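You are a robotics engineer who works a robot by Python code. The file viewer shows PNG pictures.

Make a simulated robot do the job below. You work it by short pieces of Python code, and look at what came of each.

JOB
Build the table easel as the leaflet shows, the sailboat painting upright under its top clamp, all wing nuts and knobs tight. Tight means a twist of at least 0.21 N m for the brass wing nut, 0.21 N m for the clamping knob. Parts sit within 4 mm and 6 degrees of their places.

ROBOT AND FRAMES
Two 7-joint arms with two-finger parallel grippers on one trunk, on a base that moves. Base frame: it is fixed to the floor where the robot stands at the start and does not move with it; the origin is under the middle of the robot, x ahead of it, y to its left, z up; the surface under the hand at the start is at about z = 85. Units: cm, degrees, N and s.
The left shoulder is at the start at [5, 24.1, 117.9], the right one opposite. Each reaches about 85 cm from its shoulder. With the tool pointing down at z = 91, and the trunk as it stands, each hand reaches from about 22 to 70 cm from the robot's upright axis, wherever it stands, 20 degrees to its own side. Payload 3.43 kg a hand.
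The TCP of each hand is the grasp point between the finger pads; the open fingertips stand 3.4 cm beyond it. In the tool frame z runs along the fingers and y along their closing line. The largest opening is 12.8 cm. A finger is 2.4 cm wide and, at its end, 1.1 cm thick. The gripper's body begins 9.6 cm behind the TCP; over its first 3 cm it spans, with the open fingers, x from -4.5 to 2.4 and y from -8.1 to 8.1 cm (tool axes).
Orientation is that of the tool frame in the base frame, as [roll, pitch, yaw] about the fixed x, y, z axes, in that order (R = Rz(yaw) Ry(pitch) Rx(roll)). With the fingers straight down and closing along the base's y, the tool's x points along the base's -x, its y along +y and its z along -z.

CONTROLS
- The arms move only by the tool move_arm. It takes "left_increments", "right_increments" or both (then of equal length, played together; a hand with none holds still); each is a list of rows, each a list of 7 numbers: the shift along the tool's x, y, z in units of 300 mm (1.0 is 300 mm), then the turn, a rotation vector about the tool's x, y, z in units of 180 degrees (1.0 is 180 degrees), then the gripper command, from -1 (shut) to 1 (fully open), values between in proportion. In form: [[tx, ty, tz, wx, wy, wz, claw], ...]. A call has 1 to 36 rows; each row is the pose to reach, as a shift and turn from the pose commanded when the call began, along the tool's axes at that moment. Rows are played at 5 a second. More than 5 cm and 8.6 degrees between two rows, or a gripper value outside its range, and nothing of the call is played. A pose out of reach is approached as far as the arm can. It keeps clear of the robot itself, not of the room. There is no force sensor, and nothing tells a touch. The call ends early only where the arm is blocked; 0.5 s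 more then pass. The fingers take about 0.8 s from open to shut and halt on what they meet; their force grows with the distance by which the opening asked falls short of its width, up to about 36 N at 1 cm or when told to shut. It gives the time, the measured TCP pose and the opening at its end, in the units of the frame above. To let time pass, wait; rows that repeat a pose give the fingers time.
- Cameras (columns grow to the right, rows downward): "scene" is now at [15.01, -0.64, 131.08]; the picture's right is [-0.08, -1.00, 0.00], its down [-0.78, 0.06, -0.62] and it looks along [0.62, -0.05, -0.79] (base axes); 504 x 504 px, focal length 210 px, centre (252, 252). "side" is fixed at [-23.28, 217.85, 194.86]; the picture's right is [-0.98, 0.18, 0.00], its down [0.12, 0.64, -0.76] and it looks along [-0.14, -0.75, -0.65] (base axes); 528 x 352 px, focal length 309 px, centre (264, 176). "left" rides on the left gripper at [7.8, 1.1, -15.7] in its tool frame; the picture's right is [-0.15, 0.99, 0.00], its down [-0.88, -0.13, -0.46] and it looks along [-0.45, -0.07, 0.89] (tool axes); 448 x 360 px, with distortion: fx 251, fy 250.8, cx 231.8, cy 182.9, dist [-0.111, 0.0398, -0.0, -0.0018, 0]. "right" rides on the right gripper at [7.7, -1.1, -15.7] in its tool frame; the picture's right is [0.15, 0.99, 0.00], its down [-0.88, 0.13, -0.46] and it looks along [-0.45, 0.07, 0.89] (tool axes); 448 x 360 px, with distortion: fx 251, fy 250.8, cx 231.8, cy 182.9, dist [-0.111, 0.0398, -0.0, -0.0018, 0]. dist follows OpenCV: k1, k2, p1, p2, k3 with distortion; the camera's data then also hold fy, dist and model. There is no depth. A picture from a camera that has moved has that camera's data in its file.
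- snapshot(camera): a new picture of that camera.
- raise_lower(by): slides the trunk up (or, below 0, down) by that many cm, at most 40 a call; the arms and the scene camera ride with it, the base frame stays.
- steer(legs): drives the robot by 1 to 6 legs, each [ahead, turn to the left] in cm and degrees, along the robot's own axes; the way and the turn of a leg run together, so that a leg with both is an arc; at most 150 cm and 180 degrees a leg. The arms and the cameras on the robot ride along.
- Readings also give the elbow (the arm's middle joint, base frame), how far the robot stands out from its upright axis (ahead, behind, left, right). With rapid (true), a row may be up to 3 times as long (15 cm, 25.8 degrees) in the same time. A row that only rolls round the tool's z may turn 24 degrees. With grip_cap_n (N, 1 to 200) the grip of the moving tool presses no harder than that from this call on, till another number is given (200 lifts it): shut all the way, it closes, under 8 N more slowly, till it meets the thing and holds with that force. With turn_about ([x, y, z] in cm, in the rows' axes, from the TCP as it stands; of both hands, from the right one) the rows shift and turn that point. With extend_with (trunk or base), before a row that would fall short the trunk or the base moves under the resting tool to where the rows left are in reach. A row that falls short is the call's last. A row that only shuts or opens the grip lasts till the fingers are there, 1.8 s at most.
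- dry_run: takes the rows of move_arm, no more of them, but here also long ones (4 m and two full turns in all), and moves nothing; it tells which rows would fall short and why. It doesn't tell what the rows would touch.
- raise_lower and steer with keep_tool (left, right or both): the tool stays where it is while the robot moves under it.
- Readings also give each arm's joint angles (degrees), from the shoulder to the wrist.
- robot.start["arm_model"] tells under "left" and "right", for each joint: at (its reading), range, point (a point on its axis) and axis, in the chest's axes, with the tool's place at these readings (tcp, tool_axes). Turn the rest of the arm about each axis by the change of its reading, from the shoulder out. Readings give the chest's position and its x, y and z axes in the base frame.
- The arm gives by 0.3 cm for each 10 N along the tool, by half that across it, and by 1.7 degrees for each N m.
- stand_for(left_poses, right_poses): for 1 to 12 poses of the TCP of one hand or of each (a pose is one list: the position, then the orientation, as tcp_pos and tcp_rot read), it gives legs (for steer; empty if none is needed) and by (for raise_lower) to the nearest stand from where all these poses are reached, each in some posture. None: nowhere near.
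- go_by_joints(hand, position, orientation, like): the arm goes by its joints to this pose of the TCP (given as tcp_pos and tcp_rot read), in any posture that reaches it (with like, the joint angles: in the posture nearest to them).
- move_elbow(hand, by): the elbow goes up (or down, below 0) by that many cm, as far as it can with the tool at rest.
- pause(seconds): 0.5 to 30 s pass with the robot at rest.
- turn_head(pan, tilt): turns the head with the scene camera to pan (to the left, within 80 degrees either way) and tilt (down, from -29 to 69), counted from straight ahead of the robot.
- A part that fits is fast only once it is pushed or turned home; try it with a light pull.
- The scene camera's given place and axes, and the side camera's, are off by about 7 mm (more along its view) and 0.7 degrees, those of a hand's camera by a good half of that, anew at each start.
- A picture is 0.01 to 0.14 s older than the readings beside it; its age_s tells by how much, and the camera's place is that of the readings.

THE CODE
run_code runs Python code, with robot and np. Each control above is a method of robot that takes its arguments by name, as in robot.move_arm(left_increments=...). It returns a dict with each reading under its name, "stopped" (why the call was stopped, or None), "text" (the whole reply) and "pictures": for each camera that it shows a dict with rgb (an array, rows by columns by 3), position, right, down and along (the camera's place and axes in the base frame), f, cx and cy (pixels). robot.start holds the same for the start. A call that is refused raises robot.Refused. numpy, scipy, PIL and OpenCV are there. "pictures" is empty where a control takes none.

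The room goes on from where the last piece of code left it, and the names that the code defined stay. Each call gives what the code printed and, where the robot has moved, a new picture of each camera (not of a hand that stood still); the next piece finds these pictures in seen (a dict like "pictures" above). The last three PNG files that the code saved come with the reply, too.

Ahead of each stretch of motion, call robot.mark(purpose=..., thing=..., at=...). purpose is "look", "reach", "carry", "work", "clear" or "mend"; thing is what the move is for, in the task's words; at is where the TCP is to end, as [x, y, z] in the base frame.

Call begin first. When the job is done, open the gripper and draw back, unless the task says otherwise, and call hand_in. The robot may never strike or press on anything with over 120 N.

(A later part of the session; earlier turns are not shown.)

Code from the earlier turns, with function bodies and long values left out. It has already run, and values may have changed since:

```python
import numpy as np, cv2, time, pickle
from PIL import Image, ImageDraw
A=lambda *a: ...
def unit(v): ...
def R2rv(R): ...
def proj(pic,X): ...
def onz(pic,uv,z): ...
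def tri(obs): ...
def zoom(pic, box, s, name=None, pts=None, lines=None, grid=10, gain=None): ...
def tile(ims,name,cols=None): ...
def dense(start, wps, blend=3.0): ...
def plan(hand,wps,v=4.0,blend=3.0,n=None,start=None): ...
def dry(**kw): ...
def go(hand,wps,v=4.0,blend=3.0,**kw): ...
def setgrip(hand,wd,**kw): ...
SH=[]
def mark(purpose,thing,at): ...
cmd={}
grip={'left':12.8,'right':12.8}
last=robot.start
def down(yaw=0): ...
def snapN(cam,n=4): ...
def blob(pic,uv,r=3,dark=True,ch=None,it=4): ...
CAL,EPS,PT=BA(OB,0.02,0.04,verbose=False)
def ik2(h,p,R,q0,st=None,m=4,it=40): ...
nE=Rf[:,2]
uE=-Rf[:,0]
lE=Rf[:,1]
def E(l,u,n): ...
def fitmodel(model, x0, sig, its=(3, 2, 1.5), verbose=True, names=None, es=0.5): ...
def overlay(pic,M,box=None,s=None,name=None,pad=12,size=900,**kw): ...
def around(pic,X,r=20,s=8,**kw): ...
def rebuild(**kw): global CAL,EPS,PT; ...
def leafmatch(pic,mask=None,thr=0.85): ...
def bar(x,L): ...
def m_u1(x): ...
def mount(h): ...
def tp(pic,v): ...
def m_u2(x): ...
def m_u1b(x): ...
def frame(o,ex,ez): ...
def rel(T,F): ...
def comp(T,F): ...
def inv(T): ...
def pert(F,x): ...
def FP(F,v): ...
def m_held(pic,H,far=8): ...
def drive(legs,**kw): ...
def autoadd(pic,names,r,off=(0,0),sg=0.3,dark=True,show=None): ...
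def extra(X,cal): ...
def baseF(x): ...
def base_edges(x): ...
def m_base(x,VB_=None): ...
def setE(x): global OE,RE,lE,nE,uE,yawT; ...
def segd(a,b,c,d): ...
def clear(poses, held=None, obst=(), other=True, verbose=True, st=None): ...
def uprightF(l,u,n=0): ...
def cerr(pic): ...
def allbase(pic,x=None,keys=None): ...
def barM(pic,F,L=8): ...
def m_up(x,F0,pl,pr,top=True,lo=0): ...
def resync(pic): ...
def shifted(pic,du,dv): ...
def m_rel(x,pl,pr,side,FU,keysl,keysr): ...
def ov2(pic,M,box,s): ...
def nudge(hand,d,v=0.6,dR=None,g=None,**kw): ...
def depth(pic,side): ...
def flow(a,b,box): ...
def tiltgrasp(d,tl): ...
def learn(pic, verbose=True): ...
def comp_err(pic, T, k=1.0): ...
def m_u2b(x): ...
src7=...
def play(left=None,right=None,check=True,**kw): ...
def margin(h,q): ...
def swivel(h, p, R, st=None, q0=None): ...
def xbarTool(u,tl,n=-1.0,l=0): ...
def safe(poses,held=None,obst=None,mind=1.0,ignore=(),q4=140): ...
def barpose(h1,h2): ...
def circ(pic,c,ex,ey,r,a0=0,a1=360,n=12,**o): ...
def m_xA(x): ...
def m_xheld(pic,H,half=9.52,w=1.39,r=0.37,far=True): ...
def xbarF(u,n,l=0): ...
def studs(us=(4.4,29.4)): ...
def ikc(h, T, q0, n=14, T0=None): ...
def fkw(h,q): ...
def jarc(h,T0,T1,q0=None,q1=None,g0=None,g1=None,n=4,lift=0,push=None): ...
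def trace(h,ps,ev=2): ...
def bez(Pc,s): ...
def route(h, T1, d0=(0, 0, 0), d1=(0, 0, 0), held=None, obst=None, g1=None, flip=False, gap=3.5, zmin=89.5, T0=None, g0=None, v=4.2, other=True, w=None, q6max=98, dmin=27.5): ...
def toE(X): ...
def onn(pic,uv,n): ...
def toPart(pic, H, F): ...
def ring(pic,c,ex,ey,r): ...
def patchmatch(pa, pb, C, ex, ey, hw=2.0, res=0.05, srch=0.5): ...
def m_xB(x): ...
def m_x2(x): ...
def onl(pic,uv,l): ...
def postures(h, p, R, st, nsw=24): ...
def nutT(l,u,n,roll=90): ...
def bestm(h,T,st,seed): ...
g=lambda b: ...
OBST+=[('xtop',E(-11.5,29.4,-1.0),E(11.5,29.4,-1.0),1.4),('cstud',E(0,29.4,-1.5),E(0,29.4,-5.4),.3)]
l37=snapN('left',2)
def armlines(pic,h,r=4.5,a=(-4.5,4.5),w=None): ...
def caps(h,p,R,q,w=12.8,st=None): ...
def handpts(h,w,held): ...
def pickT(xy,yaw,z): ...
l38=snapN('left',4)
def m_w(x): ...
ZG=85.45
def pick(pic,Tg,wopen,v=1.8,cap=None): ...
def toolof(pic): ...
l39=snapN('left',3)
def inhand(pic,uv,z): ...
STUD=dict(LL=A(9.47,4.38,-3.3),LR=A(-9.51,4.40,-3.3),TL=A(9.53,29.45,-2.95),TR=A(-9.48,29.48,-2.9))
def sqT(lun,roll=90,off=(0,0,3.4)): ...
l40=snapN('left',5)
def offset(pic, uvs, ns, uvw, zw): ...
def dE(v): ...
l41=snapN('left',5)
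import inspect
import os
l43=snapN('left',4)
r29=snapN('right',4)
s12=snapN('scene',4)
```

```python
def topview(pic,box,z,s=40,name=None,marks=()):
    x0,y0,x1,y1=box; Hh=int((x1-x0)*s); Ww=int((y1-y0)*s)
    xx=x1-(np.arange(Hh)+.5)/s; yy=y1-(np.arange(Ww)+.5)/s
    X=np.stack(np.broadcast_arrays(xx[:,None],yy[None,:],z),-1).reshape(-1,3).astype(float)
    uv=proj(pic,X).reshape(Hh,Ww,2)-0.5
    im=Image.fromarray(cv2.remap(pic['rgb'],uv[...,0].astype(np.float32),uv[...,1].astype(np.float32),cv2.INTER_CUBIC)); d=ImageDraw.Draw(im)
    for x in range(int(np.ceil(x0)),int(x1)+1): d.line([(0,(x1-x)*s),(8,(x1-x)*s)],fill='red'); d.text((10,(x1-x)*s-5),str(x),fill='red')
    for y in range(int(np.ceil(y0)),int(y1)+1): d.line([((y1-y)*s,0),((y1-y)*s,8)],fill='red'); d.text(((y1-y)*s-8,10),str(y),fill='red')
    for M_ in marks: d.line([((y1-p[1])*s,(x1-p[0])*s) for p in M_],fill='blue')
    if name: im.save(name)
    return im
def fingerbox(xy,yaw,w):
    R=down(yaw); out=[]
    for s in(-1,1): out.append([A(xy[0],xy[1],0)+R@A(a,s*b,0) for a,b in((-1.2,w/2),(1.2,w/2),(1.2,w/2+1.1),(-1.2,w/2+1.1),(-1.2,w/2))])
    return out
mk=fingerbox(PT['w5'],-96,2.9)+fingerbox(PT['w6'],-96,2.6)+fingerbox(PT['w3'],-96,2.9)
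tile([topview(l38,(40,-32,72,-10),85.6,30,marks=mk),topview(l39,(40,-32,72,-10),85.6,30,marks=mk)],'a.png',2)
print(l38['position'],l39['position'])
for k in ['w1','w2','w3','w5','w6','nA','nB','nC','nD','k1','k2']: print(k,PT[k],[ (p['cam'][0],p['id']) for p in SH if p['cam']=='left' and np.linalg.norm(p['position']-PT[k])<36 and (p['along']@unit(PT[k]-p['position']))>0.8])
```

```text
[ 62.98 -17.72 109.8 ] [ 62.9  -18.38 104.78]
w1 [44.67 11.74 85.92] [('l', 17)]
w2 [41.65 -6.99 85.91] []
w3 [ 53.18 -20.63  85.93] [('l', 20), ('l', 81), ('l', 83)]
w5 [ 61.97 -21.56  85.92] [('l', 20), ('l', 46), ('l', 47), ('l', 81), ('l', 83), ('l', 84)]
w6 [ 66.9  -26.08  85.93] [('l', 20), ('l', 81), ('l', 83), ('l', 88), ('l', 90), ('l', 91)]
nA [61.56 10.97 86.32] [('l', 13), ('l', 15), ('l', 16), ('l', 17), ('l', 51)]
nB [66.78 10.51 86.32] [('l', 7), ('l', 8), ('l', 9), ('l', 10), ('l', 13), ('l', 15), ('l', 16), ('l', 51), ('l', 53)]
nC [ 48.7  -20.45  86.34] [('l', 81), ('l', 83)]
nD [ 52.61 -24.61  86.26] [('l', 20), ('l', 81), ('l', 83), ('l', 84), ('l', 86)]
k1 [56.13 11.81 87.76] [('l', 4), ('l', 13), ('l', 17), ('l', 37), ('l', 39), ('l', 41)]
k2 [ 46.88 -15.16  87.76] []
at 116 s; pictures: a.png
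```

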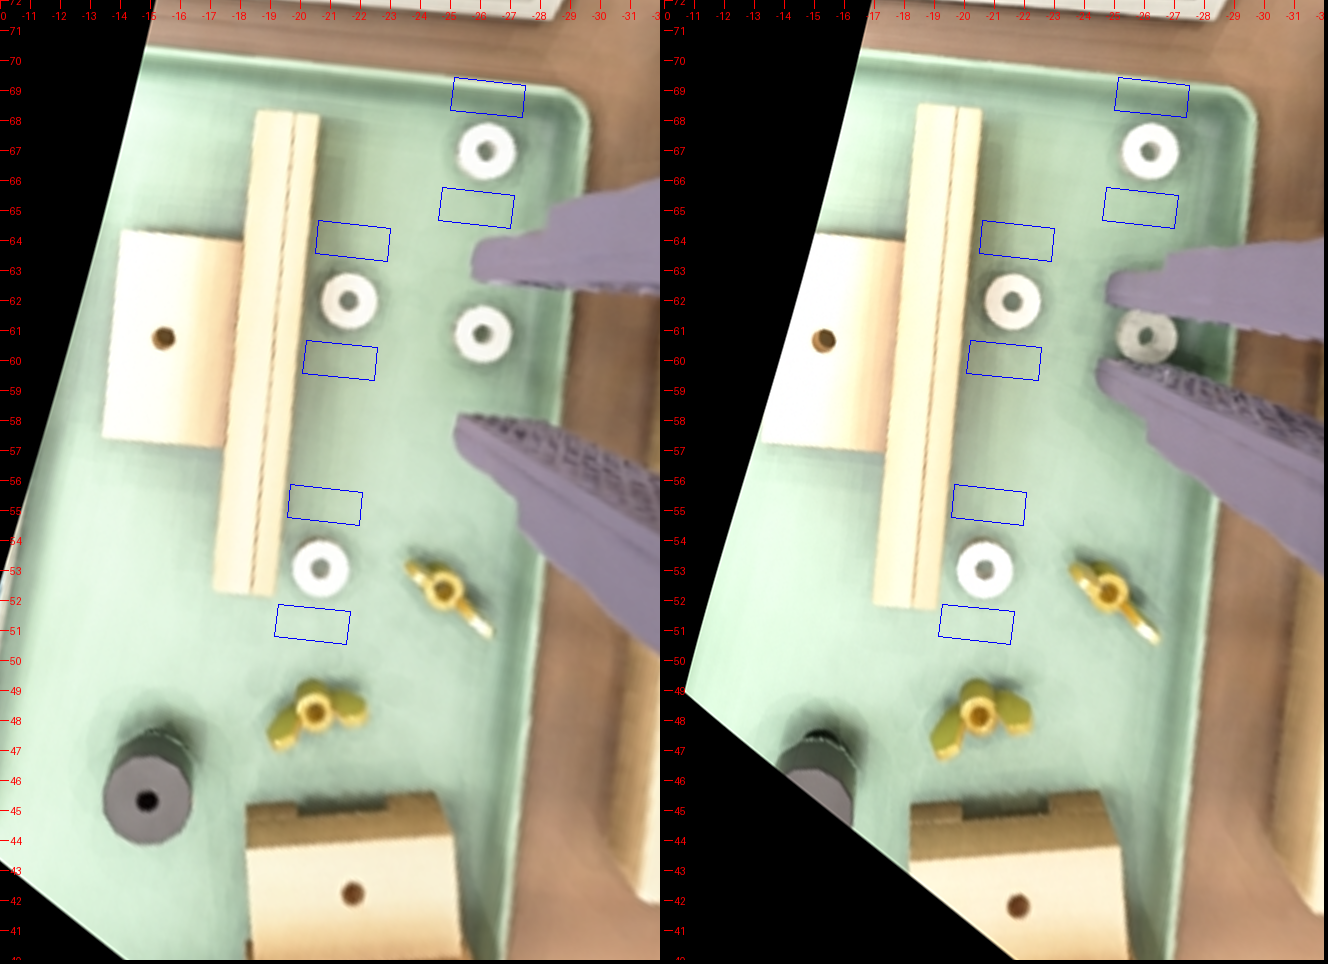

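```python
srcA='''
def retime(start,ps,vmax=4.2,v0=0.9,v1=0.45,a=0.65,b=0.5,blend=1.5):
    at,T=dense(start,ps,blend); S_=[0.]
    while S_[-1]<T-1e-6:
        s=S_[-1]; S_.append(s+min(vmax,v0+a*s,v1+b*max(T-s-v1,0)))
    S_=np.array(S_[1:])*T/S_[-1]
    return [at(s) for s in S_]
def trip(h,T1,out,inn,g1=None,T0=None,g0=None,held=None,k0=(0,0,0),k1=(0,0,0),vmax=4.2,v1=0.45,v0=0.9,**kw):
    # straight out by 'out', a smooth arc, straight in from T1+inn
    T0=T0 or cmd[h]; g0=grip[h] if g0 is None else g0; g1=g0 if g1 is None else g1
    Ta=(T0[0]+A(out),T0[1]); Tb=(T1[0]+A(inn),T1[1])
    mid=route(h,Tb,d0=k0,d1=k1,held=held,g1=g1,T0=Ta,g0=g0,v=2.5,**kw)
    W=([(Ta[0],Ta[1],g0)] if np.linalg.norm(out)>0 else [])+mid+([(T1[0],T1[1],g1)] if np.linalg.norm(inn)>0 else [])
    return retime((T0[0],T0[1],g0),W,vmax=vmax,v1=v1,v0=v0)
def steps(h,ps):
    P=[cmd[h]]+[p[:2] for p in ps]
    return max(np.linalg.norm(P[i+1][0]-P[i][0]) for i in range(len(ps))),max(np.linalg.norm(R2rv(P[i][1].T@P[i+1][1])) for i in range(len(ps)))
'''
exec(srcA)
p,R=cmd['left']; Trel=(p-0.2*nE,R)
Tg=pickT(PT['w5'][:2]+A(0,-0.1),-96,ZG+0.02)
ps=trip('left',Tg,-2.2*nE,(0,0,4.5),g1=2.9,T0=Trel,g0=2.9,k0=-4*nE+3*lE+3*uE,k1=(0,0,6))
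print(len(ps),steps('left',ps)); trace('left',ps)
w=clear({'left':ps},None,OBST); print(dry(left=ps))
```

```text
route cost 0.7 [-2.  1.  0. -1.  1.  0.  1. -0.  0.  0.  0.  0.]
17 (np.float64(3.591484033316411), np.float64(7.60640566183286))
   0 [ 49. -33.  98.] 0.01 [ 107.    4. -140.  115.   44. -108.   64.] [ 40. -18. 126.]
   2 [ 47. -31. 100.] 0.0 [ 111.    6. -136.  123.   48. -109.   65.] [ 40. -17. 128.]
   4 [ 48. -28. 101.] 0.01 [ 120.   22. -132.  130.   53.  -96.   54.] [ 43.  -8. 132.]
   6 [ 51. -26. 101.] 0.01 [ 126.   36. -132.  128.   62.  -81.   35.] [ 44.  -0. 132.]
   8 [ 54. -24. 100.] 0.02 [ 128.   46. -132.  117.   77.  -72.   12.] [ 45.   5. 131.]
   10 [ 58. -23.  99.] 0.02 [ 124.   49. -130.   99.   95.  -71.  -12.] [ 45.   6. 129.]
   12 [ 62. -22.  94.] 0.0 [ 112.   46. -128.   76.  110.  -73.  -34.] [ 47.   3. 126.]
   14 [ 62. -22.  90.] 0.0 [ 107.   45. -129.   75.  110.  -69.  -34.] [ 47.   2. 124.]
   16 [ 62. -22.  89.] 0.0 [ 106.   45. -129.   75.  109.  -67.  -34.] [ 47.   2. 123.]
rows 17 ik {'left': 0.02} closest [((-0.0, 16), ('left', 'finger', 'table')), ((0.4, 0), ('left', 'finger', 'stud')), ((0.6, 0), ('left', 'finger', 'xlow')), ((1.2, 0), ('left', 'finger', 'uprL')), ((1.9, 0), ('left', 'finger', 'sock')), ((4.4, 9), ('left', 'body', 'uprL'))]
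   left q end [ 106.   45. -129.   75.  109.  -67.  -34.] min [ 106.    3. -140.   75.   44. -110.  -34.] max [ 128.   49. -128.  130.  110.  -67.   65.]
every row is in reach
at 116 s; pictures: scene, side
```

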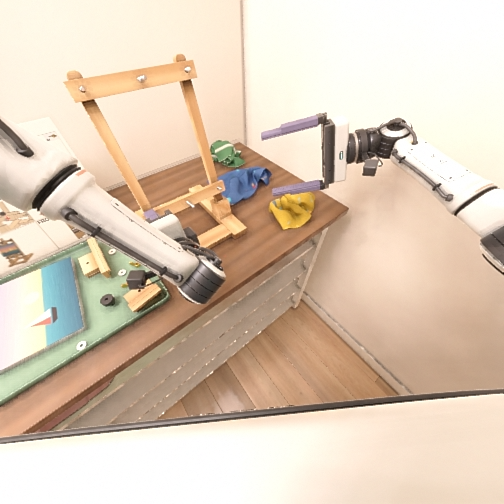

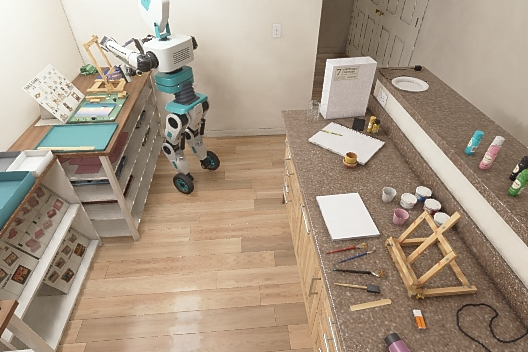

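```python
mark('clear','washer',Trel[0]-2.2*nE)
play(left=[(Trel[0],Trel[1],0),(Trel[0],Trel[1],2.9)])
mark('reach','washer',Tg[0])
play(left=ps+[(Tg[0],Tg[1],0)])
l44=snapN('left',4); r30=snapN('right',3); print(cerr(l44))
tile([zoom(l44,(190,125,275,200),9),around(r30,E(*STUD['LL']),30,11)],'a.png',2)
```

```text
t 116.9 stopped None base [-2.79, -14.76, -40.1] chest z 118.3
  left [ 49.52 -32.99  97.74] [102.0, 0.0, 83.8] w 2.9 q [107.7, 4.3, -140.6, 115.1, 43.4, -106.7, 63.9] err(tool) [ 0.13  0.07 -0.07] [-0.04 -0.04 -0.05]
t 121.3 stopped None base [-2.79, -14.76, -40.1] chest z 117.73
  left [ 61.89 -21.56  88.83] [179.9, 0.2, 83.8] w 1.64 q [102.1, 47.6, -120.6, 75.7, 103.8, -71.2, -32.5] err(tool) [ 0.09 -0.09  0.04] [-0.1 -0.2  0.2]
shots [('left', 94)]
shots [('right', 95)]
(array([0.11, 0.06, 0.01]), array([-0.33, -0.21,  0.11]))
at 121 s; pictures: scene, left, side, a.png
```

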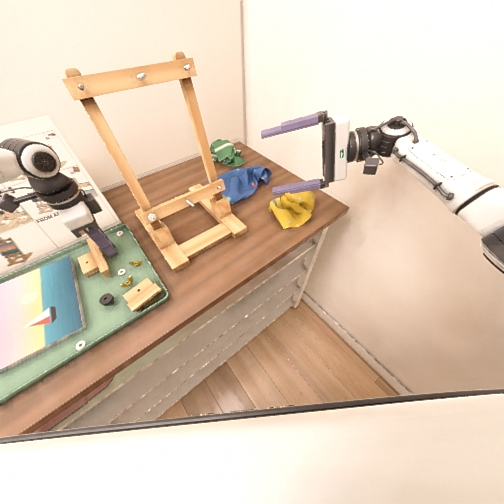

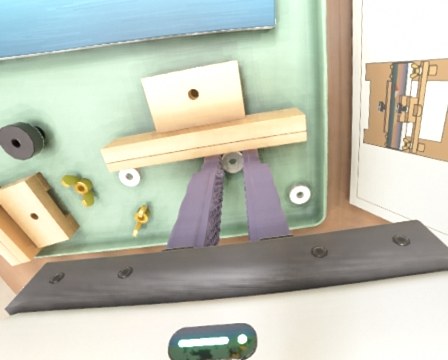

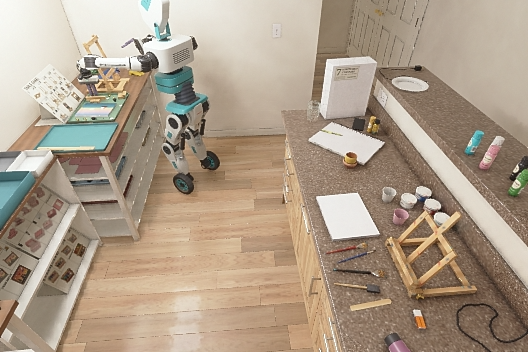

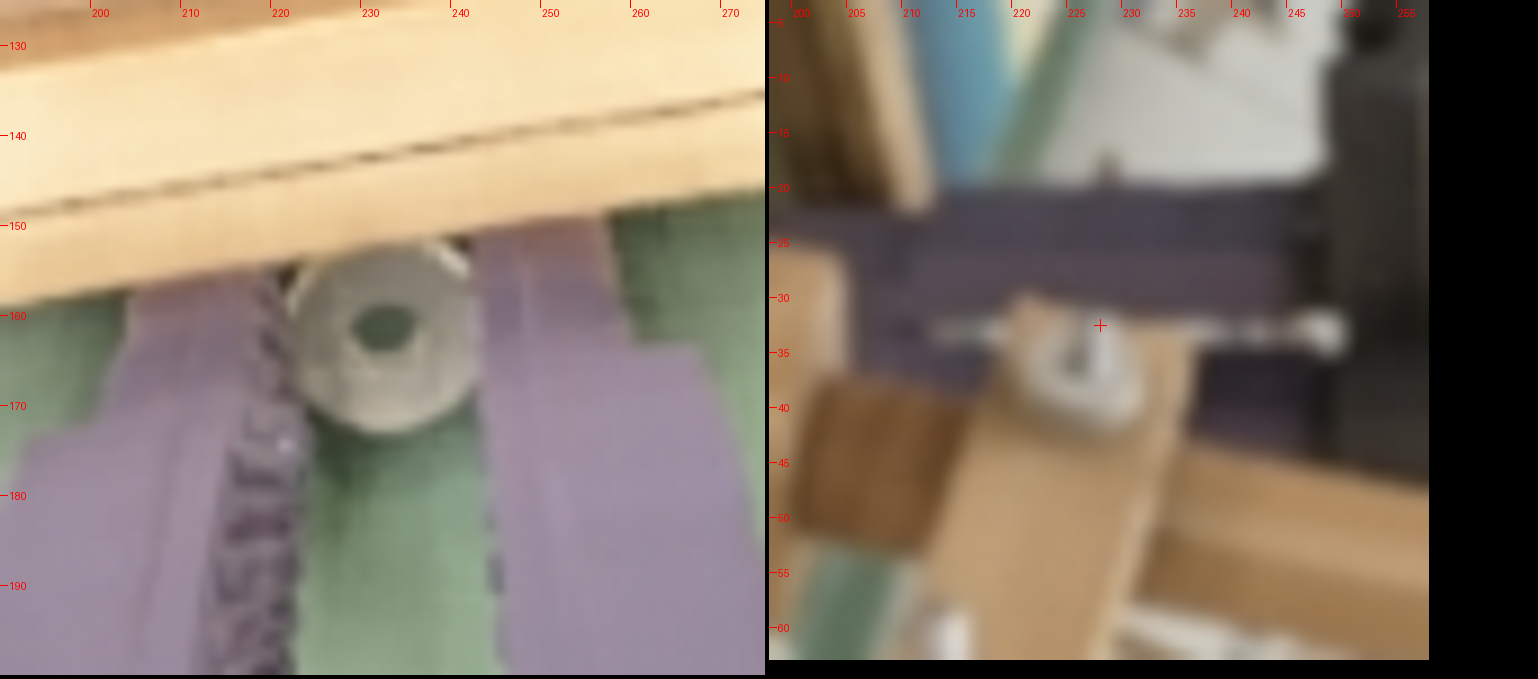

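```python
def carry_to_stud(name,wh,thing,gap=3.2,up=4.5,k0=(0,2,5),k1=None,roll=90,tip=None,run=True,**kw):
    tip=STUD[name] if tip is None else tip
    T1=sqT(tip+A(0,0,-gap),roll,wh)
    ps=trip('left',T1,(0,0,up),(0,0,0),k0=k0,k1=(-4*nE+2*lE+2*uE) if k1 is None else k1,vmax=3.8,v1=0.8,**kw)
    print(len(ps),steps('left',ps)); w=clear({'left':ps},None,OBST)
    if run:
        safe({'left':ps[2:]},None,None,0.9,ignore=('table',))
        mark('carry',thing,T1[0]); play(left=ps)
    return ps
wh=inhand(l44,(232.7,161.4),3.18); print(wh); wh[2]=3.4
ps=carry_to_stud('LR',wh,'washer',run=False); trace('left',ps)
```

```text
[-0.02 -0.05  3.18]
route cost 6.5 [-6.  6.  7. -5.  4.  6. -0.  0. -0.  1. -0.  0.]
17 (np.float64(3.764465601027864), np.float64(6.893282786707632))
rows 17 ik {'left': 0.02} closest [((0.9, 0), ('left', 'finger', 'table')), ((2.7, 16), ('left', 'finger', 'stud')), ((3.4, 7), ('left', 'finger', 'xlow')), ((3.6, 8), ('left', 'finger', 'uprL')), ((3.6, 12), ('left', 'finger', 'cstud')), ((3.8, 5), ('left', 'body', 'uprL'))]
   left q end [ 100.  -21. -132.   72.   52. -100.   43.] min [ 100.  -21. -133.   72.   52. -100.  -33.] max [ 125.   52. -119.  118.  105.  -73.   48.]
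   0 [ 62. -22.  90.] 0.02 [ 103.   47. -120.   75.  104.  -73.  -33.] [ 47.   3. 122.]
   2 [ 62. -22.  94.] 0.0 [ 107.   48. -119.   76.  105.  -77.  -33.] [ 47.   4. 123.]
   4 [ 57. -22.  99.] 0.01 [ 119.   52. -121.   97.   97.  -78.  -15.] [ 46.   7. 127.]
   6 [ 52. -26. 102.] 0.01 [ 124.   45. -121.  112.   86.  -79.    7.] [ 45.   4. 130.]
   8 [ 48. -31. 104.] 0.01 [ 125.   30. -120.  118.   78.  -84.   28.] [ 44.  -3. 133.]
   10 [ 44. -37. 104.] 0.01 [ 122.   12. -121.  113.   71.  -90.   42.] [ 40. -13. 133.]
   12 [ 42. -44. 102.] 0.01 [ 116.   -7. -125.   99.   65.  -97.   48.] [ 35. -21. 130.]
   14 [ 42. -50. 100.] 0.01 [ 106.  -21. -133.   79.   59.  -98.   47.] [ 30. -27. 124.]
   16 [ 43. -52.  99.] 0.01 [ 100.  -21. -132.   72.   52. -100.   43.] [ 30. -27. 121.]
at 121 s; pictures: none, as the robot has not moved
```

```python
mark('carry','washer',ps[-1][0]); play(left=ps)
l45=snapN('left',4); r31=snapN('right',3); learn(l45)
tile([zoom(l45,(205,130,260,180),14,grid=5,pts=[proj(l45,E(*STUD['LR']))]),around(r31,E(*STUD['LR']),45,8)],'a.png',2)
```

```text
t 126.1 stopped None base [-2.79, -14.76, -40.1] chest z 117.65
  left [ 43.12 -51.58  98.49] [101.9, 0.0, 83.5] w 1.64 q [96.1, -17.9, -127.0, 72.1, 44.9, -103.1, 39.8] err(tool) [ 0.05 -0.01  0.04] [-0.1  -0.29  0.06]
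shots [('left', 96)]
shots [('right', 97)]
learn [ 0.03  0.04 -0.03  0.03 -0.03 -0.03] err now [ 0.11  0.09 -0.04] [-0.07 -0.22  0.08]
at 126 s; pictures: scene, left, side, a.png
```

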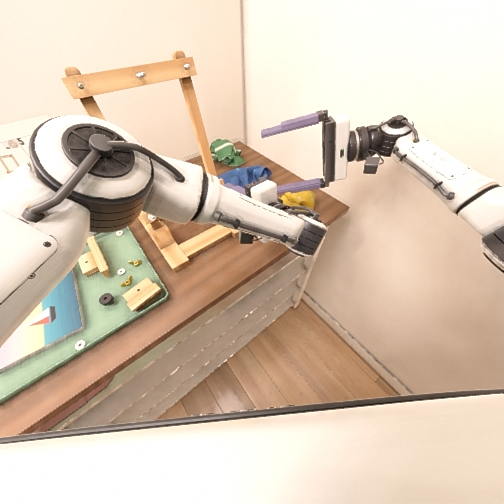

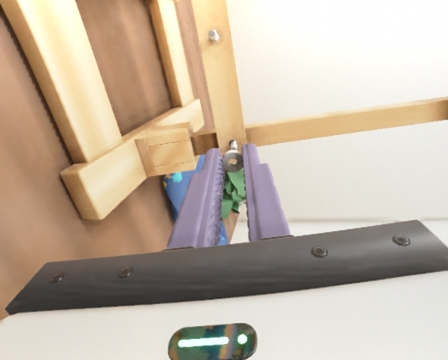

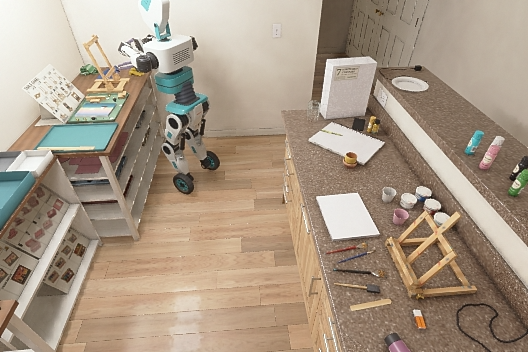

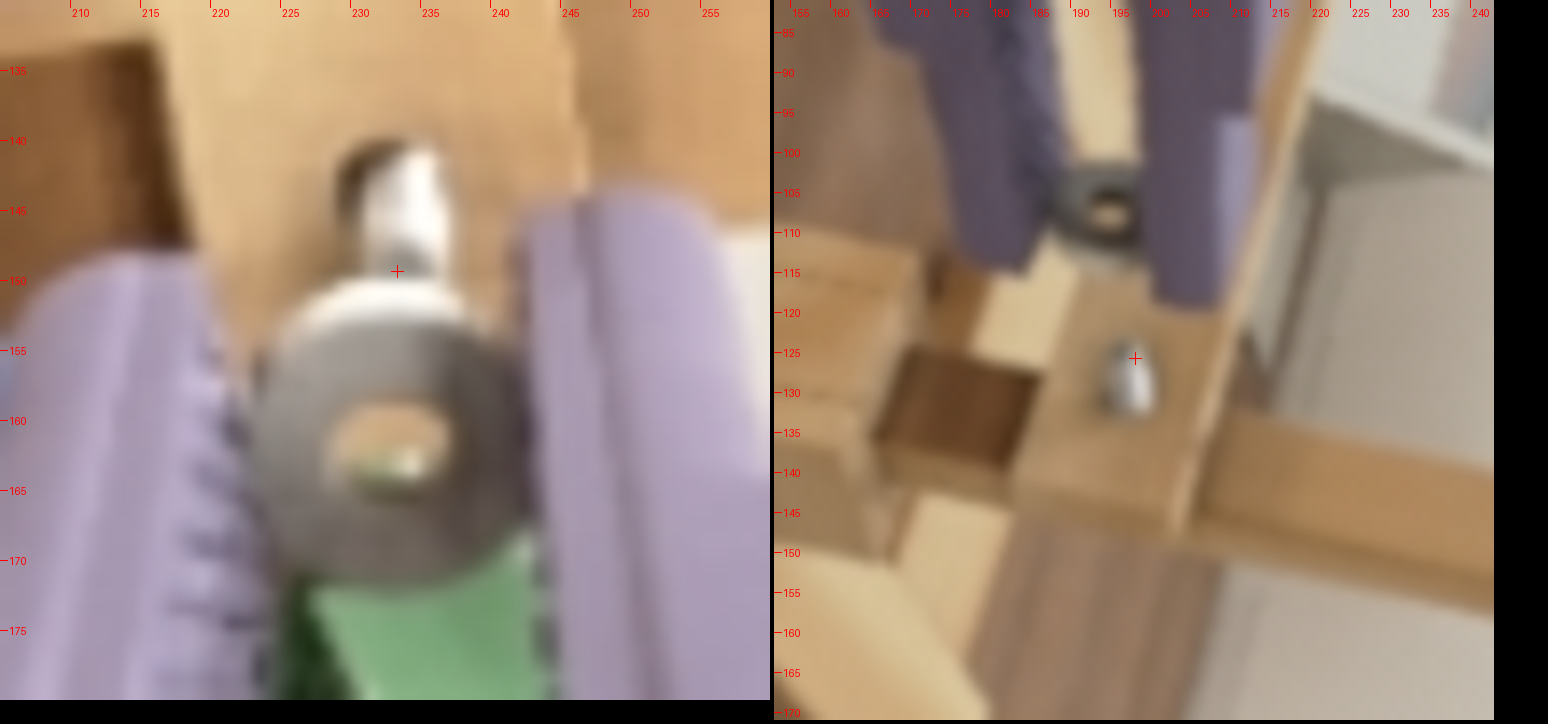

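```python
dd,S_,w_=offset(l45,(233.7,149.8),STUD['LR'][2],(232.7,161.4),3.18); print(dd,S_,w_)
mark('carry','washer',cmd['left'][0]+dE(dd))
nudge('left',dE(dd-A(0,0,0.55)),v=1.0)
l46=snapN('left',4); r32=snapN('right',3); print(cerr(l46))
ex_=proj(l46,FP(toolof(l46),w_+A(0,0,0.55))); print(ex_)
tile([zoom(l46,(215,143,250,178),20,grid=5,pts=[ex_]),around(r32,E(*STUD['LR']),25,14)],'a.png',2)
```

```text
[-0.18  0.06  3.29] [-9.56  4.42 -3.3 ] [-0.02 -0.05  3.18]
t 127.4 stopped None base [-2.79, -14.76, -40.1] chest z 118.06
  left [ 45.73 -52.02  97.82] [101.9, 0.0, 83.5] w 1.64 q [92.5, -15.2, -125.3, 68.6, 39.1, -101.1, 36.4] err(tool) [ 0.03 -0.15 -0.  ] [-0.07 -0.27  0.02]
shots [('left', 98)]
shots [('right', 99)]
(array([-0.07,  0.03, -0.08]), array([-0.03, -0.25,  0.04]))
[232.74 158.93]
at 127 s; pictures: scene, left, side, a.png
```

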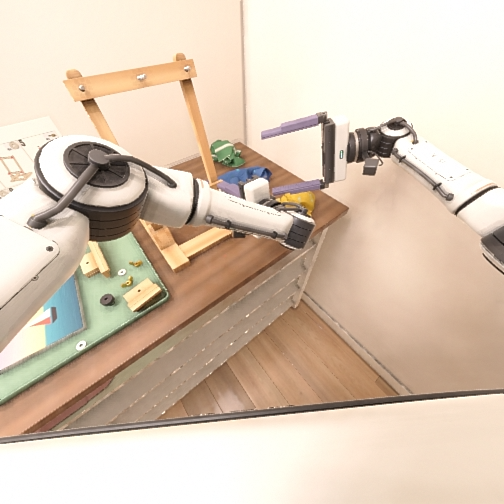

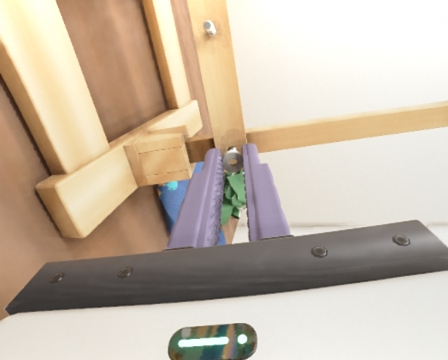

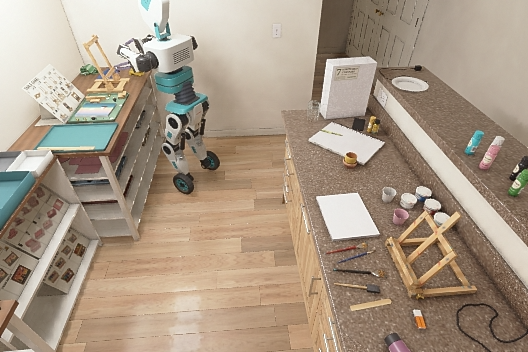

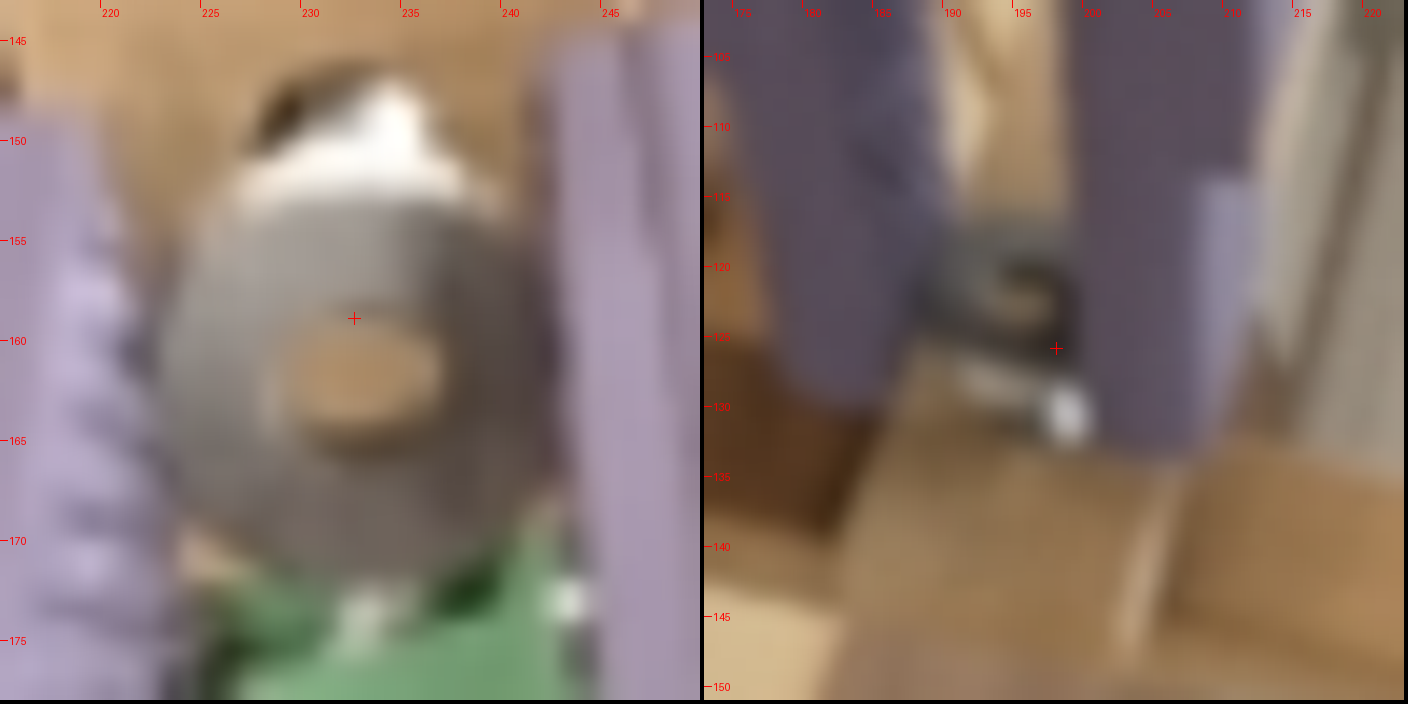

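```python
def rel2(pl,uvl_part,uvl_stud,pr,uvr_part,uvr_stud):
    a=tri([(pl,uvl_part),(pr,uvr_part)]); b=tri([(pl,uvl_stud),(pr,uvr_stud)])
    a=a[0] if isinstance(a,tuple) else a; b=b[0] if isinstance(b,tuple) else b
    return toE(a),toE(b),toE(b)-toE(a)
print(rel2(l45,(232.7,161.4),(233.7,149.3),r31,(194.8,107.4),(197.0,125.3)))
print(rel2(l46,(232.7,161.4),(233.2,156.4),r32,(195.8,122.4),(197.0,125.3)))
for pic in (l45,l46): print(toE(FP(toolof(pic),w_)), proj(pic,E(*STUD['LR'])), proj(pic,E(*STUD['LR'])+1.4*nE), proj(r32,FP(toolof(pic),w_)))
ims=[zoom(p_,(215,133,250,168),12,grid=5) for p_ in (l40,l41,l45,l46)]+[around(r31,E(*STUD['LR'])-1*nE,17.5,12,pts=[]),around(r32,E(*STUD['LR'])-1*nE,17.5,12,pts=[])]+[zoom(p_,(190,15,230,55),10,grid=5) for p_ in (l45,l46)]
tile(ims,'a.png',4)
```

```text
(array([-9.33,  4.26, -6.77]), array([-9.5 ,  4.34, -3.37]), array([-0.17,  0.09,  3.4 ]))
(array([-9.61,  4.26, -4.14]), array([-9.48,  4.33, -3.35]), array([0.12, 0.07, 0.79]))
[-9.37  4.37 -6.59] [233.37 149.38] [233.38 144.62] [196.75 109.05]
[-9.64  4.35 -4.  ] [233.1  156.73] [233.14 151.02] [197.21 123.48]
at 127 s; pictures: a.png
```

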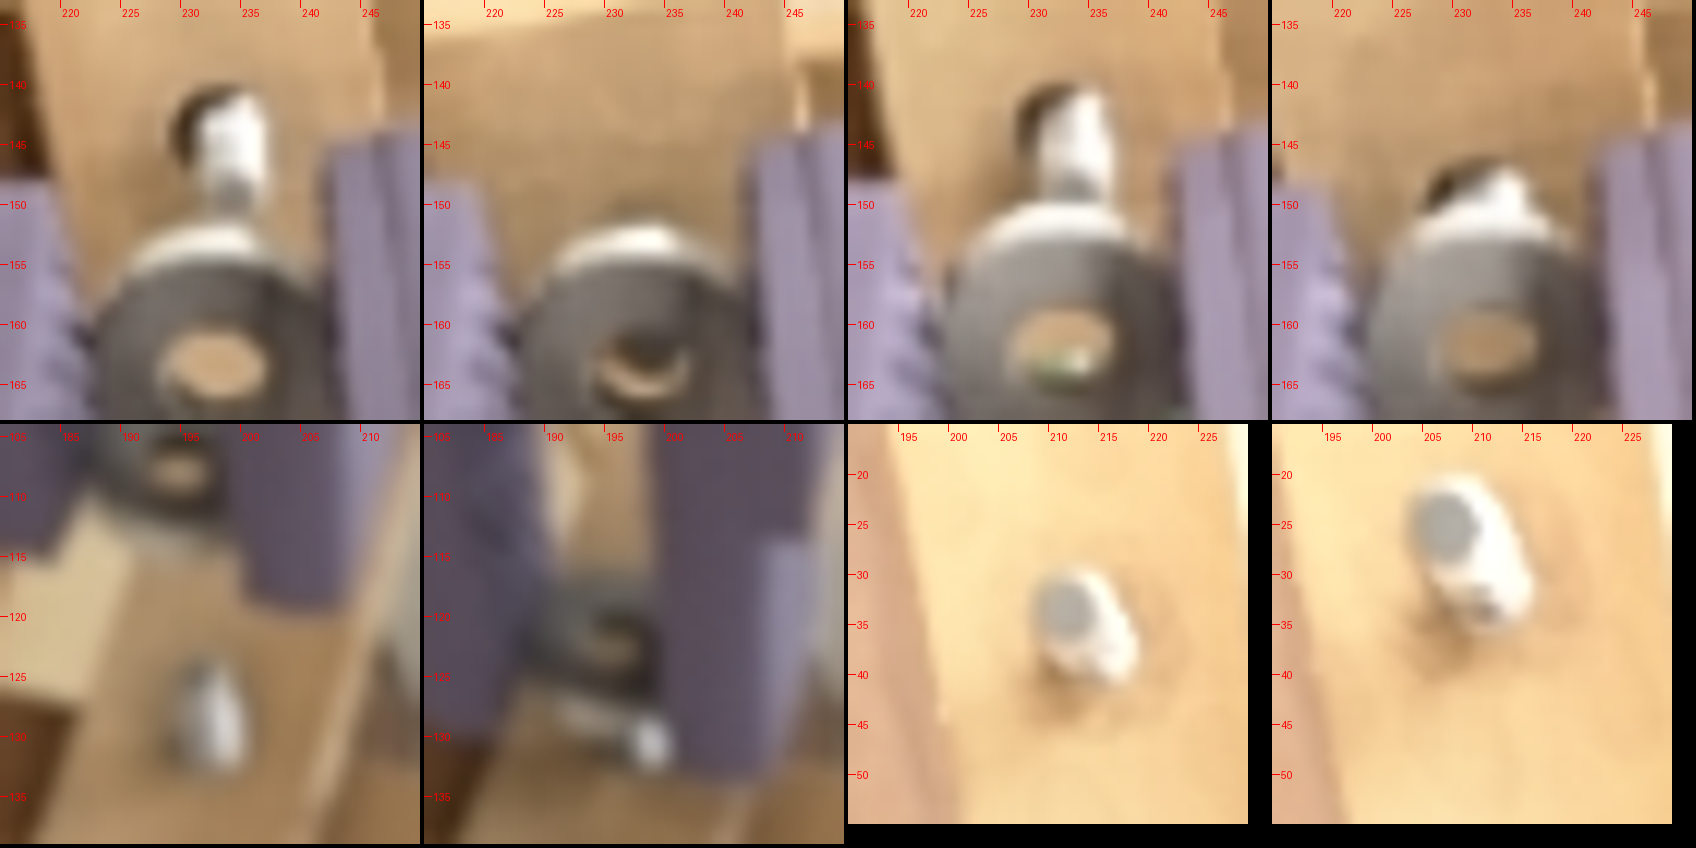

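```python
def slide(h,lat,n1,n2,v=0.45):
    p,R=cmd[h]; g=grip[h]; a=p+dE(A(lat[0],lat[1],n1)); b=p+dE(A(lat[0],lat[1],n2))
    k=max(2,int(np.ceil((n2-n1)/v)))
    return [((p+a)/2+dE(A(lat[0],lat[1],0))*0.3,R,g),(a,R,g)]+[(a+(b-a)*(i+1)/k,R,g) for i in range(k)]
ps=slide('left',(0.14,0.06),0.25,1.95)
mark('carry','washer',ps[-1][0]); play(left=ps)
l47=snapN('left',4); r33=snapN('right',3); e=cerr(l47); print(e,RE.T@e[0])
tile([zoom(l47,(215,143,250,178),20,grid=5),around(r33,E(*STUD['LR']),25,14)],'a.png',2)
```

```text
t 128.9 stopped None base [-2.8, -14.75, -40.1] chest z 117.99
  left [ 47.42 -52.01  97.63] [102.1, 0.0, 83.5] w 1.64 q [90.7, -12.8, -123.3, 67.4, 35.3, -100.0, 34.0] err(tool) [ 0.08 -0.05 -0.27] [ 0.13 -0.27  0.02]
shots [('left', 100)]
shots [('right', 101)]
(array([-0.25,  0.13,  0.12]), array([ 0.03, -0.11,  0.13])) [-0.29  0.11  0.06]
at 129 s; pictures: scene, left, side, a.png
```

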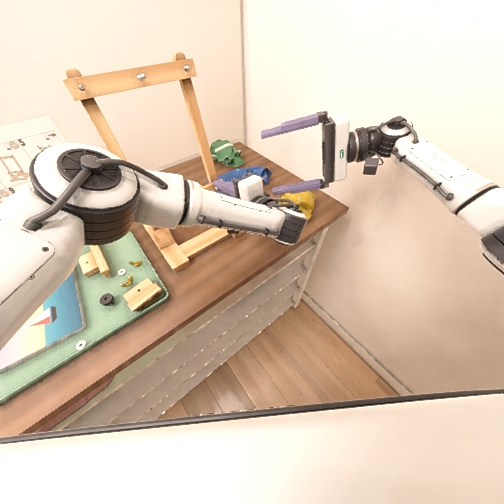

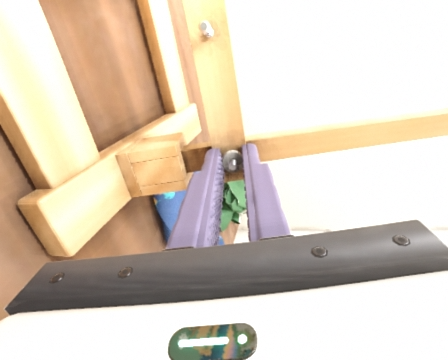

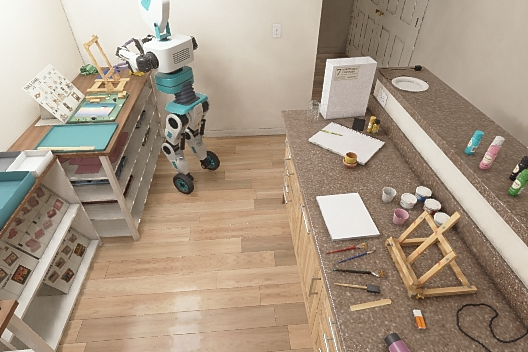

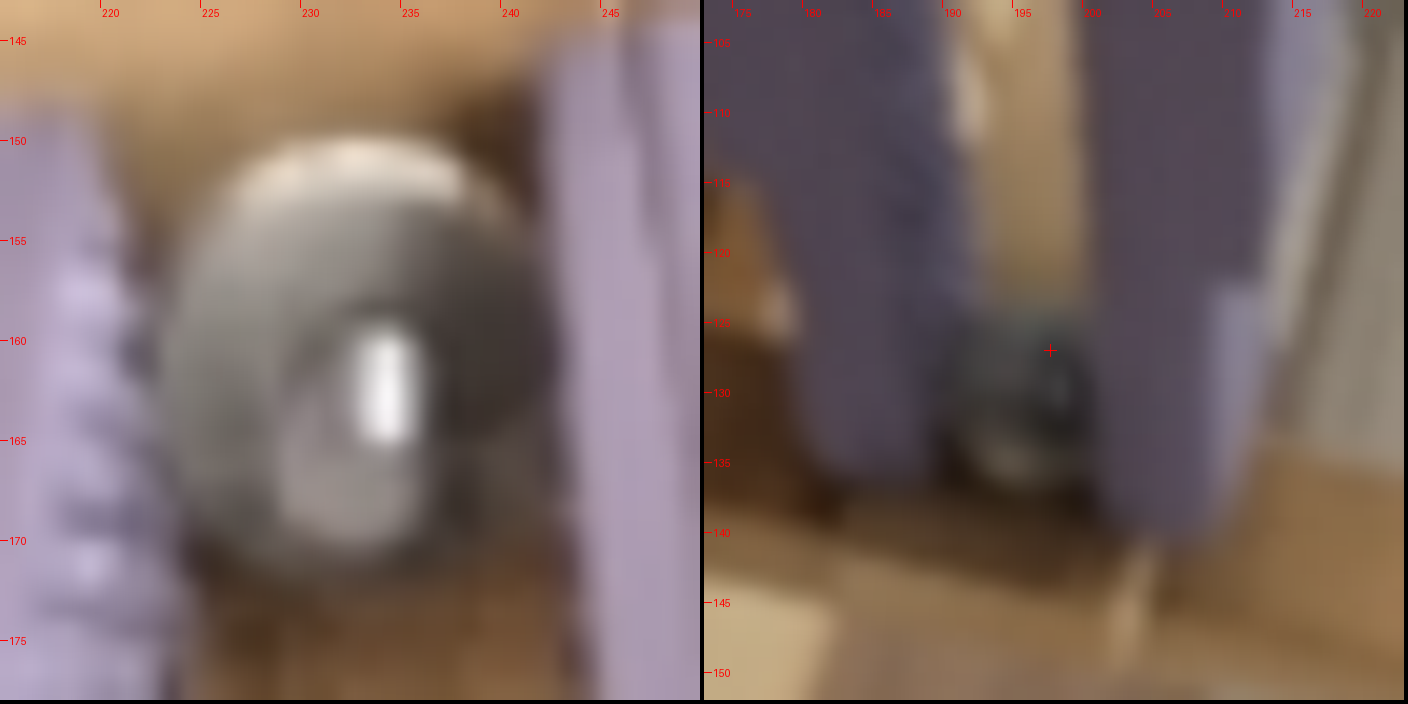

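```python
def release_plan(Tg,wopen=2.9,ease=0.2,out=2.2,inn=4.5,k0=None,k1=(0,0,6),g1=None,**kw):
    p,R=cmd['left']; Trel=(p-ease*nE,R)
    ps=trip('left',Tg,-out*nE,(0,0,inn),g1=wopen if g1 is None else g1,T0=Trel,g0=wopen,k0=(-4*nE+3*lE+3*uE) if k0 is None else k0,k1=k1,**kw)
    print(len(ps),steps('left',ps)); w=clear({'left':ps},None,OBST)
    return [(Trel[0],Trel[1],grip['left']),(Trel[0],Trel[1],wopen)],ps
tile([topview(l44,(60,-32,72,-20),85.6,50,marks=fingerbox(PT['w6'],-6,2.7))],'a.png',1)
Tg=pickT(PT['w6'][:2]+A(-0.15,0),-6,ZG+0.03)
r0_,ps=release_plan(Tg,g1=2.7); trace('left',ps); print(dry(left=ps))
q=A(last['left_joint angles'])
for nm in('TL','TR'):
    for roll in (0,45,90):
        for g in (3.2,-1.2):
            T=sqT(STUD[nm]+A(0,0,-g),roll); print(nm,roll,g,ik2('left',T[0],T[1],q,m=6,it=100))
for k in('w2','w1'):
    for yw in(-6,-96):
      for dz in (0,5):
        T=pickT(PT[k],yw,ZG+dz); print(k,yw,ik2('left',T[0],T[1],A(106,45,-129,75,109,-67,-34),m=4,it=100))
```

```text
route cost 37.7 [-12.   6.  11.  -3.  24.   4.   4.  -4.  -4.   8.  -8.  -9.]
23 (np.float64(4.047460618314793), np.float64(7.6013148864912425))
rows 23 ik {'left': 0.01} closest [((-0.0, 22), ('left', 'finger', 'table')), ((0.4, 0), ('left', 'finger', 'stud')), ((0.6, 0), ('left', 'finger', 'xlow')), ((1.2, 0), ('left', 'finger', 'uprR')), ((1.9, 0), ('left', 'finger', 'sock')), ((3.1, 15), ('left', 'body', 'uprL'))]
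   left q end [ 83.  36. -86.  49.  86. -86.  47.] min [  83.  -14. -123.   49.   36. -113.   34.] max [102.  58. -84. 119.  87. -86.  65.]
   0 [ 47. -52.  98.] 0.01 [  91.  -13. -123.   68.   36. -101.   34.] [ 34. -25. 117.]
   2 [ 44. -50. 100.] 0.0 [  94.  -11. -119.   77.   38. -107.   37.] [ 35. -25. 119.]
   4 [ 43. -44. 103.] 0.0 [  99.    0. -110.   95.   46. -113.   48.] [ 39. -20. 122.]
   6 [ 44. -39. 105.] 0.0 [ 102.   13. -103.  108.   54. -113.   58.] [ 43. -15. 124.]
   8 [ 46. -34. 105.] 0.0 [ 102.   27.  -96.  116.   59. -110.   63.] [ 46.  -8. 124.]
   10 [ 49. -29. 105.] 0.0 [ 100.   41.  -90.  119.   65. -105.   65.] [ 47.  -0. 122.]
   12 [ 53. -25. 104.] 0.0 [ 98.  53. -86. 116.  72. -98.  63.] [ 47.   6. 121.]
   14 [ 57. -23. 102.] 0.01 [ 95.  58. -84. 104.  78. -93.  59.] [ 47.   8. 120.]
   16 [ 63. -23.  99.] 0.01 [ 91.  52. -84.  82.  84. -91.  55.] [ 47.   5. 119.]
   18 [ 67. -26.  93.] 0.0 [ 87.  37. -86.  51.  87. -90.  48.] [ 47.  -3. 117.]
   20 [ 67. -26.  90.] 0.01 [ 84.  36. -86.  50.  86. -87.  47.] [ 47.  -3. 115.]
   22 [ 67. -26.  89.] 0.0 [ 83.  36. -86.  49.  86. -86.  47.] [ 47.  -3. 115.]
every row is in reach
TL 0 3.2 (array([ 130.56,   24.37, -112.52,  118.07,   52.15, -108.65,  114.44]), 0.01, array([ 40.96,  -5.21, 136.29]))
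TL 0 -1.2 (array([ 119.78,   30.3 , -106.07,  114.  ,   39.88, -108.58,  105.04]), 0.01, array([ 44.2 ,  -4.17, 131.31]))
TL 45 3.2 (array([ 131.56,   23.98, -113.56,  118.07,   52.94, -107.84,   70.09]), 0.0, array([ 40.65,  -5.19, 136.7 ]))
TL 45 -1.2 (array([ 124.49,   28.91, -111.35,  113.99,   43.66, -105.62,   63.5 ]), 0.0, array([ 43.17,  -4.12, 133.29]))
TL 90 3.2 (array([ 134.15,   22.92, -116.24,  118.12,   54.91, -105.69,   26.76]), 0.02, array([ 39.81,  -5.14, 137.75]))
TL 90 -1.2 (array([ 127.31,   27.9 , -114.52,  114.04,   45.86, -103.68,   20.54]), 0.01, array([ 42.45,  -4.12, 134.48]))
TR 0 3.2 (array([ 104.92,   -4.49,  -91.28,   70.35,   26.64, -108.83,   91.26]), 0.0, array([ 36.54, -21.74, 125.89]))
TR 0 -1.2 (array([ 103.68,   -2.49,  -93.05,   65.91,   25.77, -102.18,   90.24]), 0.0, array([ 37.47, -21.12, 125.22]))
TR 45 3.2 (array([ 111.14,   -5.07,  -99.82,   70.41,   37.24, -105.44,   51.98]), 0.01, array([ 35.62, -21.34, 128.77]))
TR 45 -1.2 (array([ 109.53,   -3.23, -102.07,   65.98,   35.94,  -99.07,   50.58]), 0.01, array([ 36.61, -20.86, 127.93]))
TR 90 3.2 (array([ 116.98,   -6.5 , -107.93,   70.41,   46.9 , -101.31,   11.69]), 0.01, array([ 34.23, -21.09, 131.35]))
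TR 90 -1.2 (array([ 114.95,   -4.82, -110.59,   65.97,   45.29,  -95.29,   10.03]), 0.01, array([ 35.31, -20.78, 130.35]))
w2 -6 (array([ 128.96,   86.84, -143.  ,  135.52,   81.26,  -78.78,   82.48]), 0.02, array([ 38.86,  22.31, 118.6 ]))
w2 -6 (array([ 141.12,   88.5 , -142.98,  136.68,   89.48,  -87.9 ,   81.49]), 0.02, array([ 38.32,  22.85, 118.57]))
w2 -96 (array([ 128.98,   86.87, -143.  ,  135.49,   81.29,  -78.8 ,   -7.6 ]), 0.0, array([ 38.85,  22.32, 118.58]))
w2 -96 (array([ 139.77,   88.64, -141.57,  136.69,   89.44,  -88.04,   -8.57]), 0.01, array([ 38.3 ,  22.88, 118.5 ]))
w1 -6 (array([ 130.1 ,  132.57, -120.09,  127.22,   69.83, -106.59,   32.64]), 0.0, array([ 20.88,  28.35, 104.54]))
w1 -6 (array([ 126.06,  127.77, -109.61,  128.32,   78.95, -110.81,   36.17]), 0.01, array([ 22.45,  29.2 , 107.15]))
w1 -96 (array([ 128.83,  132.08, -119.67,  127.21,   70.39, -105.65,  -57.02]), 0.0, array([ 20.88,  28.57, 105.  ]))
w1 -96 (array([ 126.36,  127.85, -109.73,  128.29,   78.84, -111.  ,  -53.92]), 0.0, array([ 22.46,  29.16, 107.06]))
at 129 s; pictures: scene, side, a.png
```

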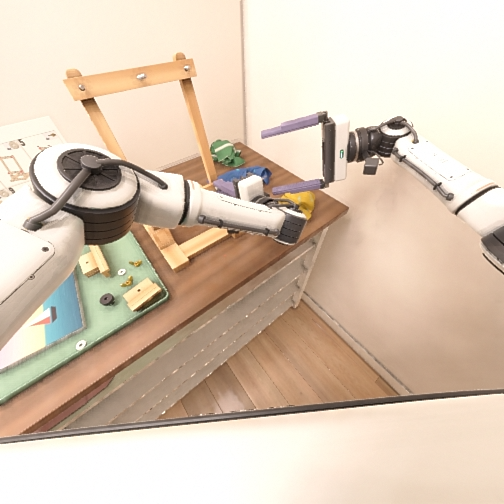

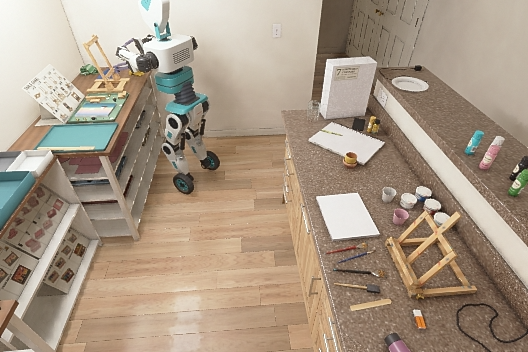

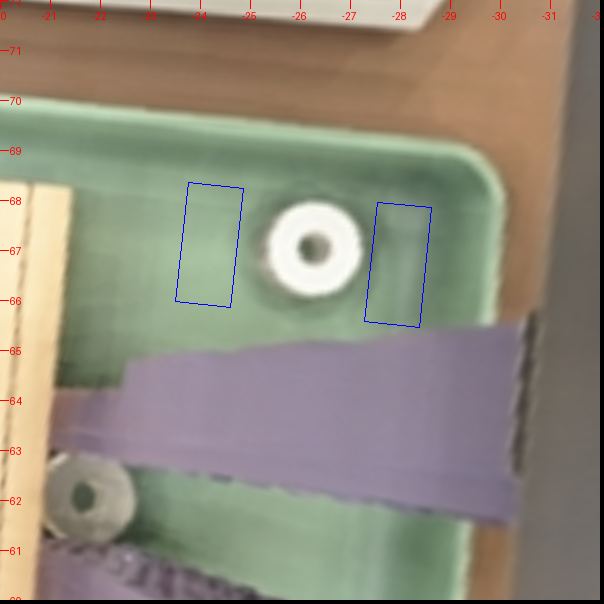

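```python
Tg=pickT(PT['w6'][:2]+A(-0.15,0.25),-6,ZG+0.03); Th=(Tg[0]+A(0,0,3.0),Tg[1])
r0_,ps=release_plan(Th,g1=2.9,inn=1.5,v1=0.8,q6max=98); trace('left',ps,3)
safe({'left':ps[3:]},None,None,1.5,ignore=('table',))
mark('clear','washer',r0_[0][0]-2.2*nE); play(left=r0_)
mark('reach','washer',Tg[0]); play(left=ps)
l48=snapN('left',4); r34=snapN('right',3); learn(l48)
tile([zoom(l48,(170,100,300,220),6),around(r34,E(*STUD['LR']),25,14),topview(l48,(60,-32,72,-20),85.6,50,marks=fingerbox(toolof(l48)[0],-6,2.9))],'a.png',3)
```

```text
route cost 38.1 [-10.   4.  11.  -4.  23.   4.   7.  -6.  -4.   8.  -9.  -9.]
22 (np.float64(3.472060290420845), np.float64(7.560316196175534))
rows 22 ik {'left': 0.01} closest [((0.4, 0), ('left', 'finger', 'stud')), ((0.6, 0), ('left', 'finger', 'xlow')), ((1.2, 0), ('left', 'finger', 'uprR')), ((1.9, 0), ('left', 'finger', 'sock')), ((3.0, 15), ('left', 'body', 'uprL')), ((3.0, 21), ('left', 'finger', 'table'))]
   left q end [ 83.  37. -81.  51.  83. -91.  48.] min [  83.  -14. -123.   51.   36. -112.   34.] max [ 99.  58. -78. 119.  83. -91.  60.]
   0 [ 47. -52.  98.] 0.01 [  91.  -13. -123.   68.   36. -101.   34.] [ 34. -25. 117.]
   3 [ 44. -48. 102.] 0.0 [  97.   -5. -113.   87.   41. -109.   42.] [ 37. -22. 121.]
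   6 [ 45. -40. 105.] 0.0 [  99.   14.  -99.  107.   50. -111.   53.] [ 43. -14. 123.]
   9 [ 47. -33. 105.] 0.0 [  97.   35.  -88.  118.   59. -107.   59.] [ 47.  -4. 122.]
   12 [ 52. -27. 105.] 0.0 [ 93.  53. -80. 116.  70. -98.  59.] [ 47.   6. 120.]
   15 [ 59. -23. 101.] 0.01 [ 89.  57. -78.  97.  79. -93.  56.] [ 47.   8. 118.]
   18 [ 66. -25.  95.] 0.0 [ 86.  40. -80.  56.  83. -93.  49.] [ 48.  -1. 117.]
   21 [ 67. -26.  92.] 0.01 [ 83.  37. -81.  51.  83. -91.  48.] [ 47.  -3. 115.]
rows 19 ik {'left': 0.01} closest [((3.0, 12), ('left', 'body', 'uprL')), ((3.0, 18), ('left', 'finger', 'table')), ((3.2, 2), ('left', 'finger', 'cstud')), ((3.6, 6), ('left', 'finger', 'uprL')), ((3.8, 9), ('left', 'finger', 'xlow')), ((3.9, 14), ('left', 'wrist', 'xtop'))]
   left q end [ 84.  37. -82.  51.  83. -90.  48.] min [  84.   -5. -114.   51.   42. -111.   42.] max [100.  58. -78. 119.  84. -90.  60.]
t 129.8 stopped None base [-2.79, -14.76, -40.1] chest z 117.78
  left [ 47.41 -52.04  97.66] [102.0, -0.1, 83.9] w 2.86 q [90.5, -13.1, -123.1, 66.8, 35.5, -100.3, 33.9] err(tool) [ 0.05 -0.02 -0.08] [0.03 0.14 0.03]
t 134.7 stopped None base [-2.79, -14.76, -40.1] chest z 118.06
  left [ 66.82 -25.75  91.8 ] [-179.8, 0.0, 173.9] w 2.86 q [90.7, 37.3, -97.9, 51.7, 95.2, -84.3, 47.8] err(tool) [-0.06  0.08  0.08] [0.2 0.  0.1]
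shots [('left', 102)]
shots [('right', 103)]
learn [ 0.03 -0.01  0.02 -0.02 -0.02 -0.03] err now [0.07 0.02 0.07] [ 0.14 -0.01  0.11]
at 135 s; pictures: scene, left, side
```

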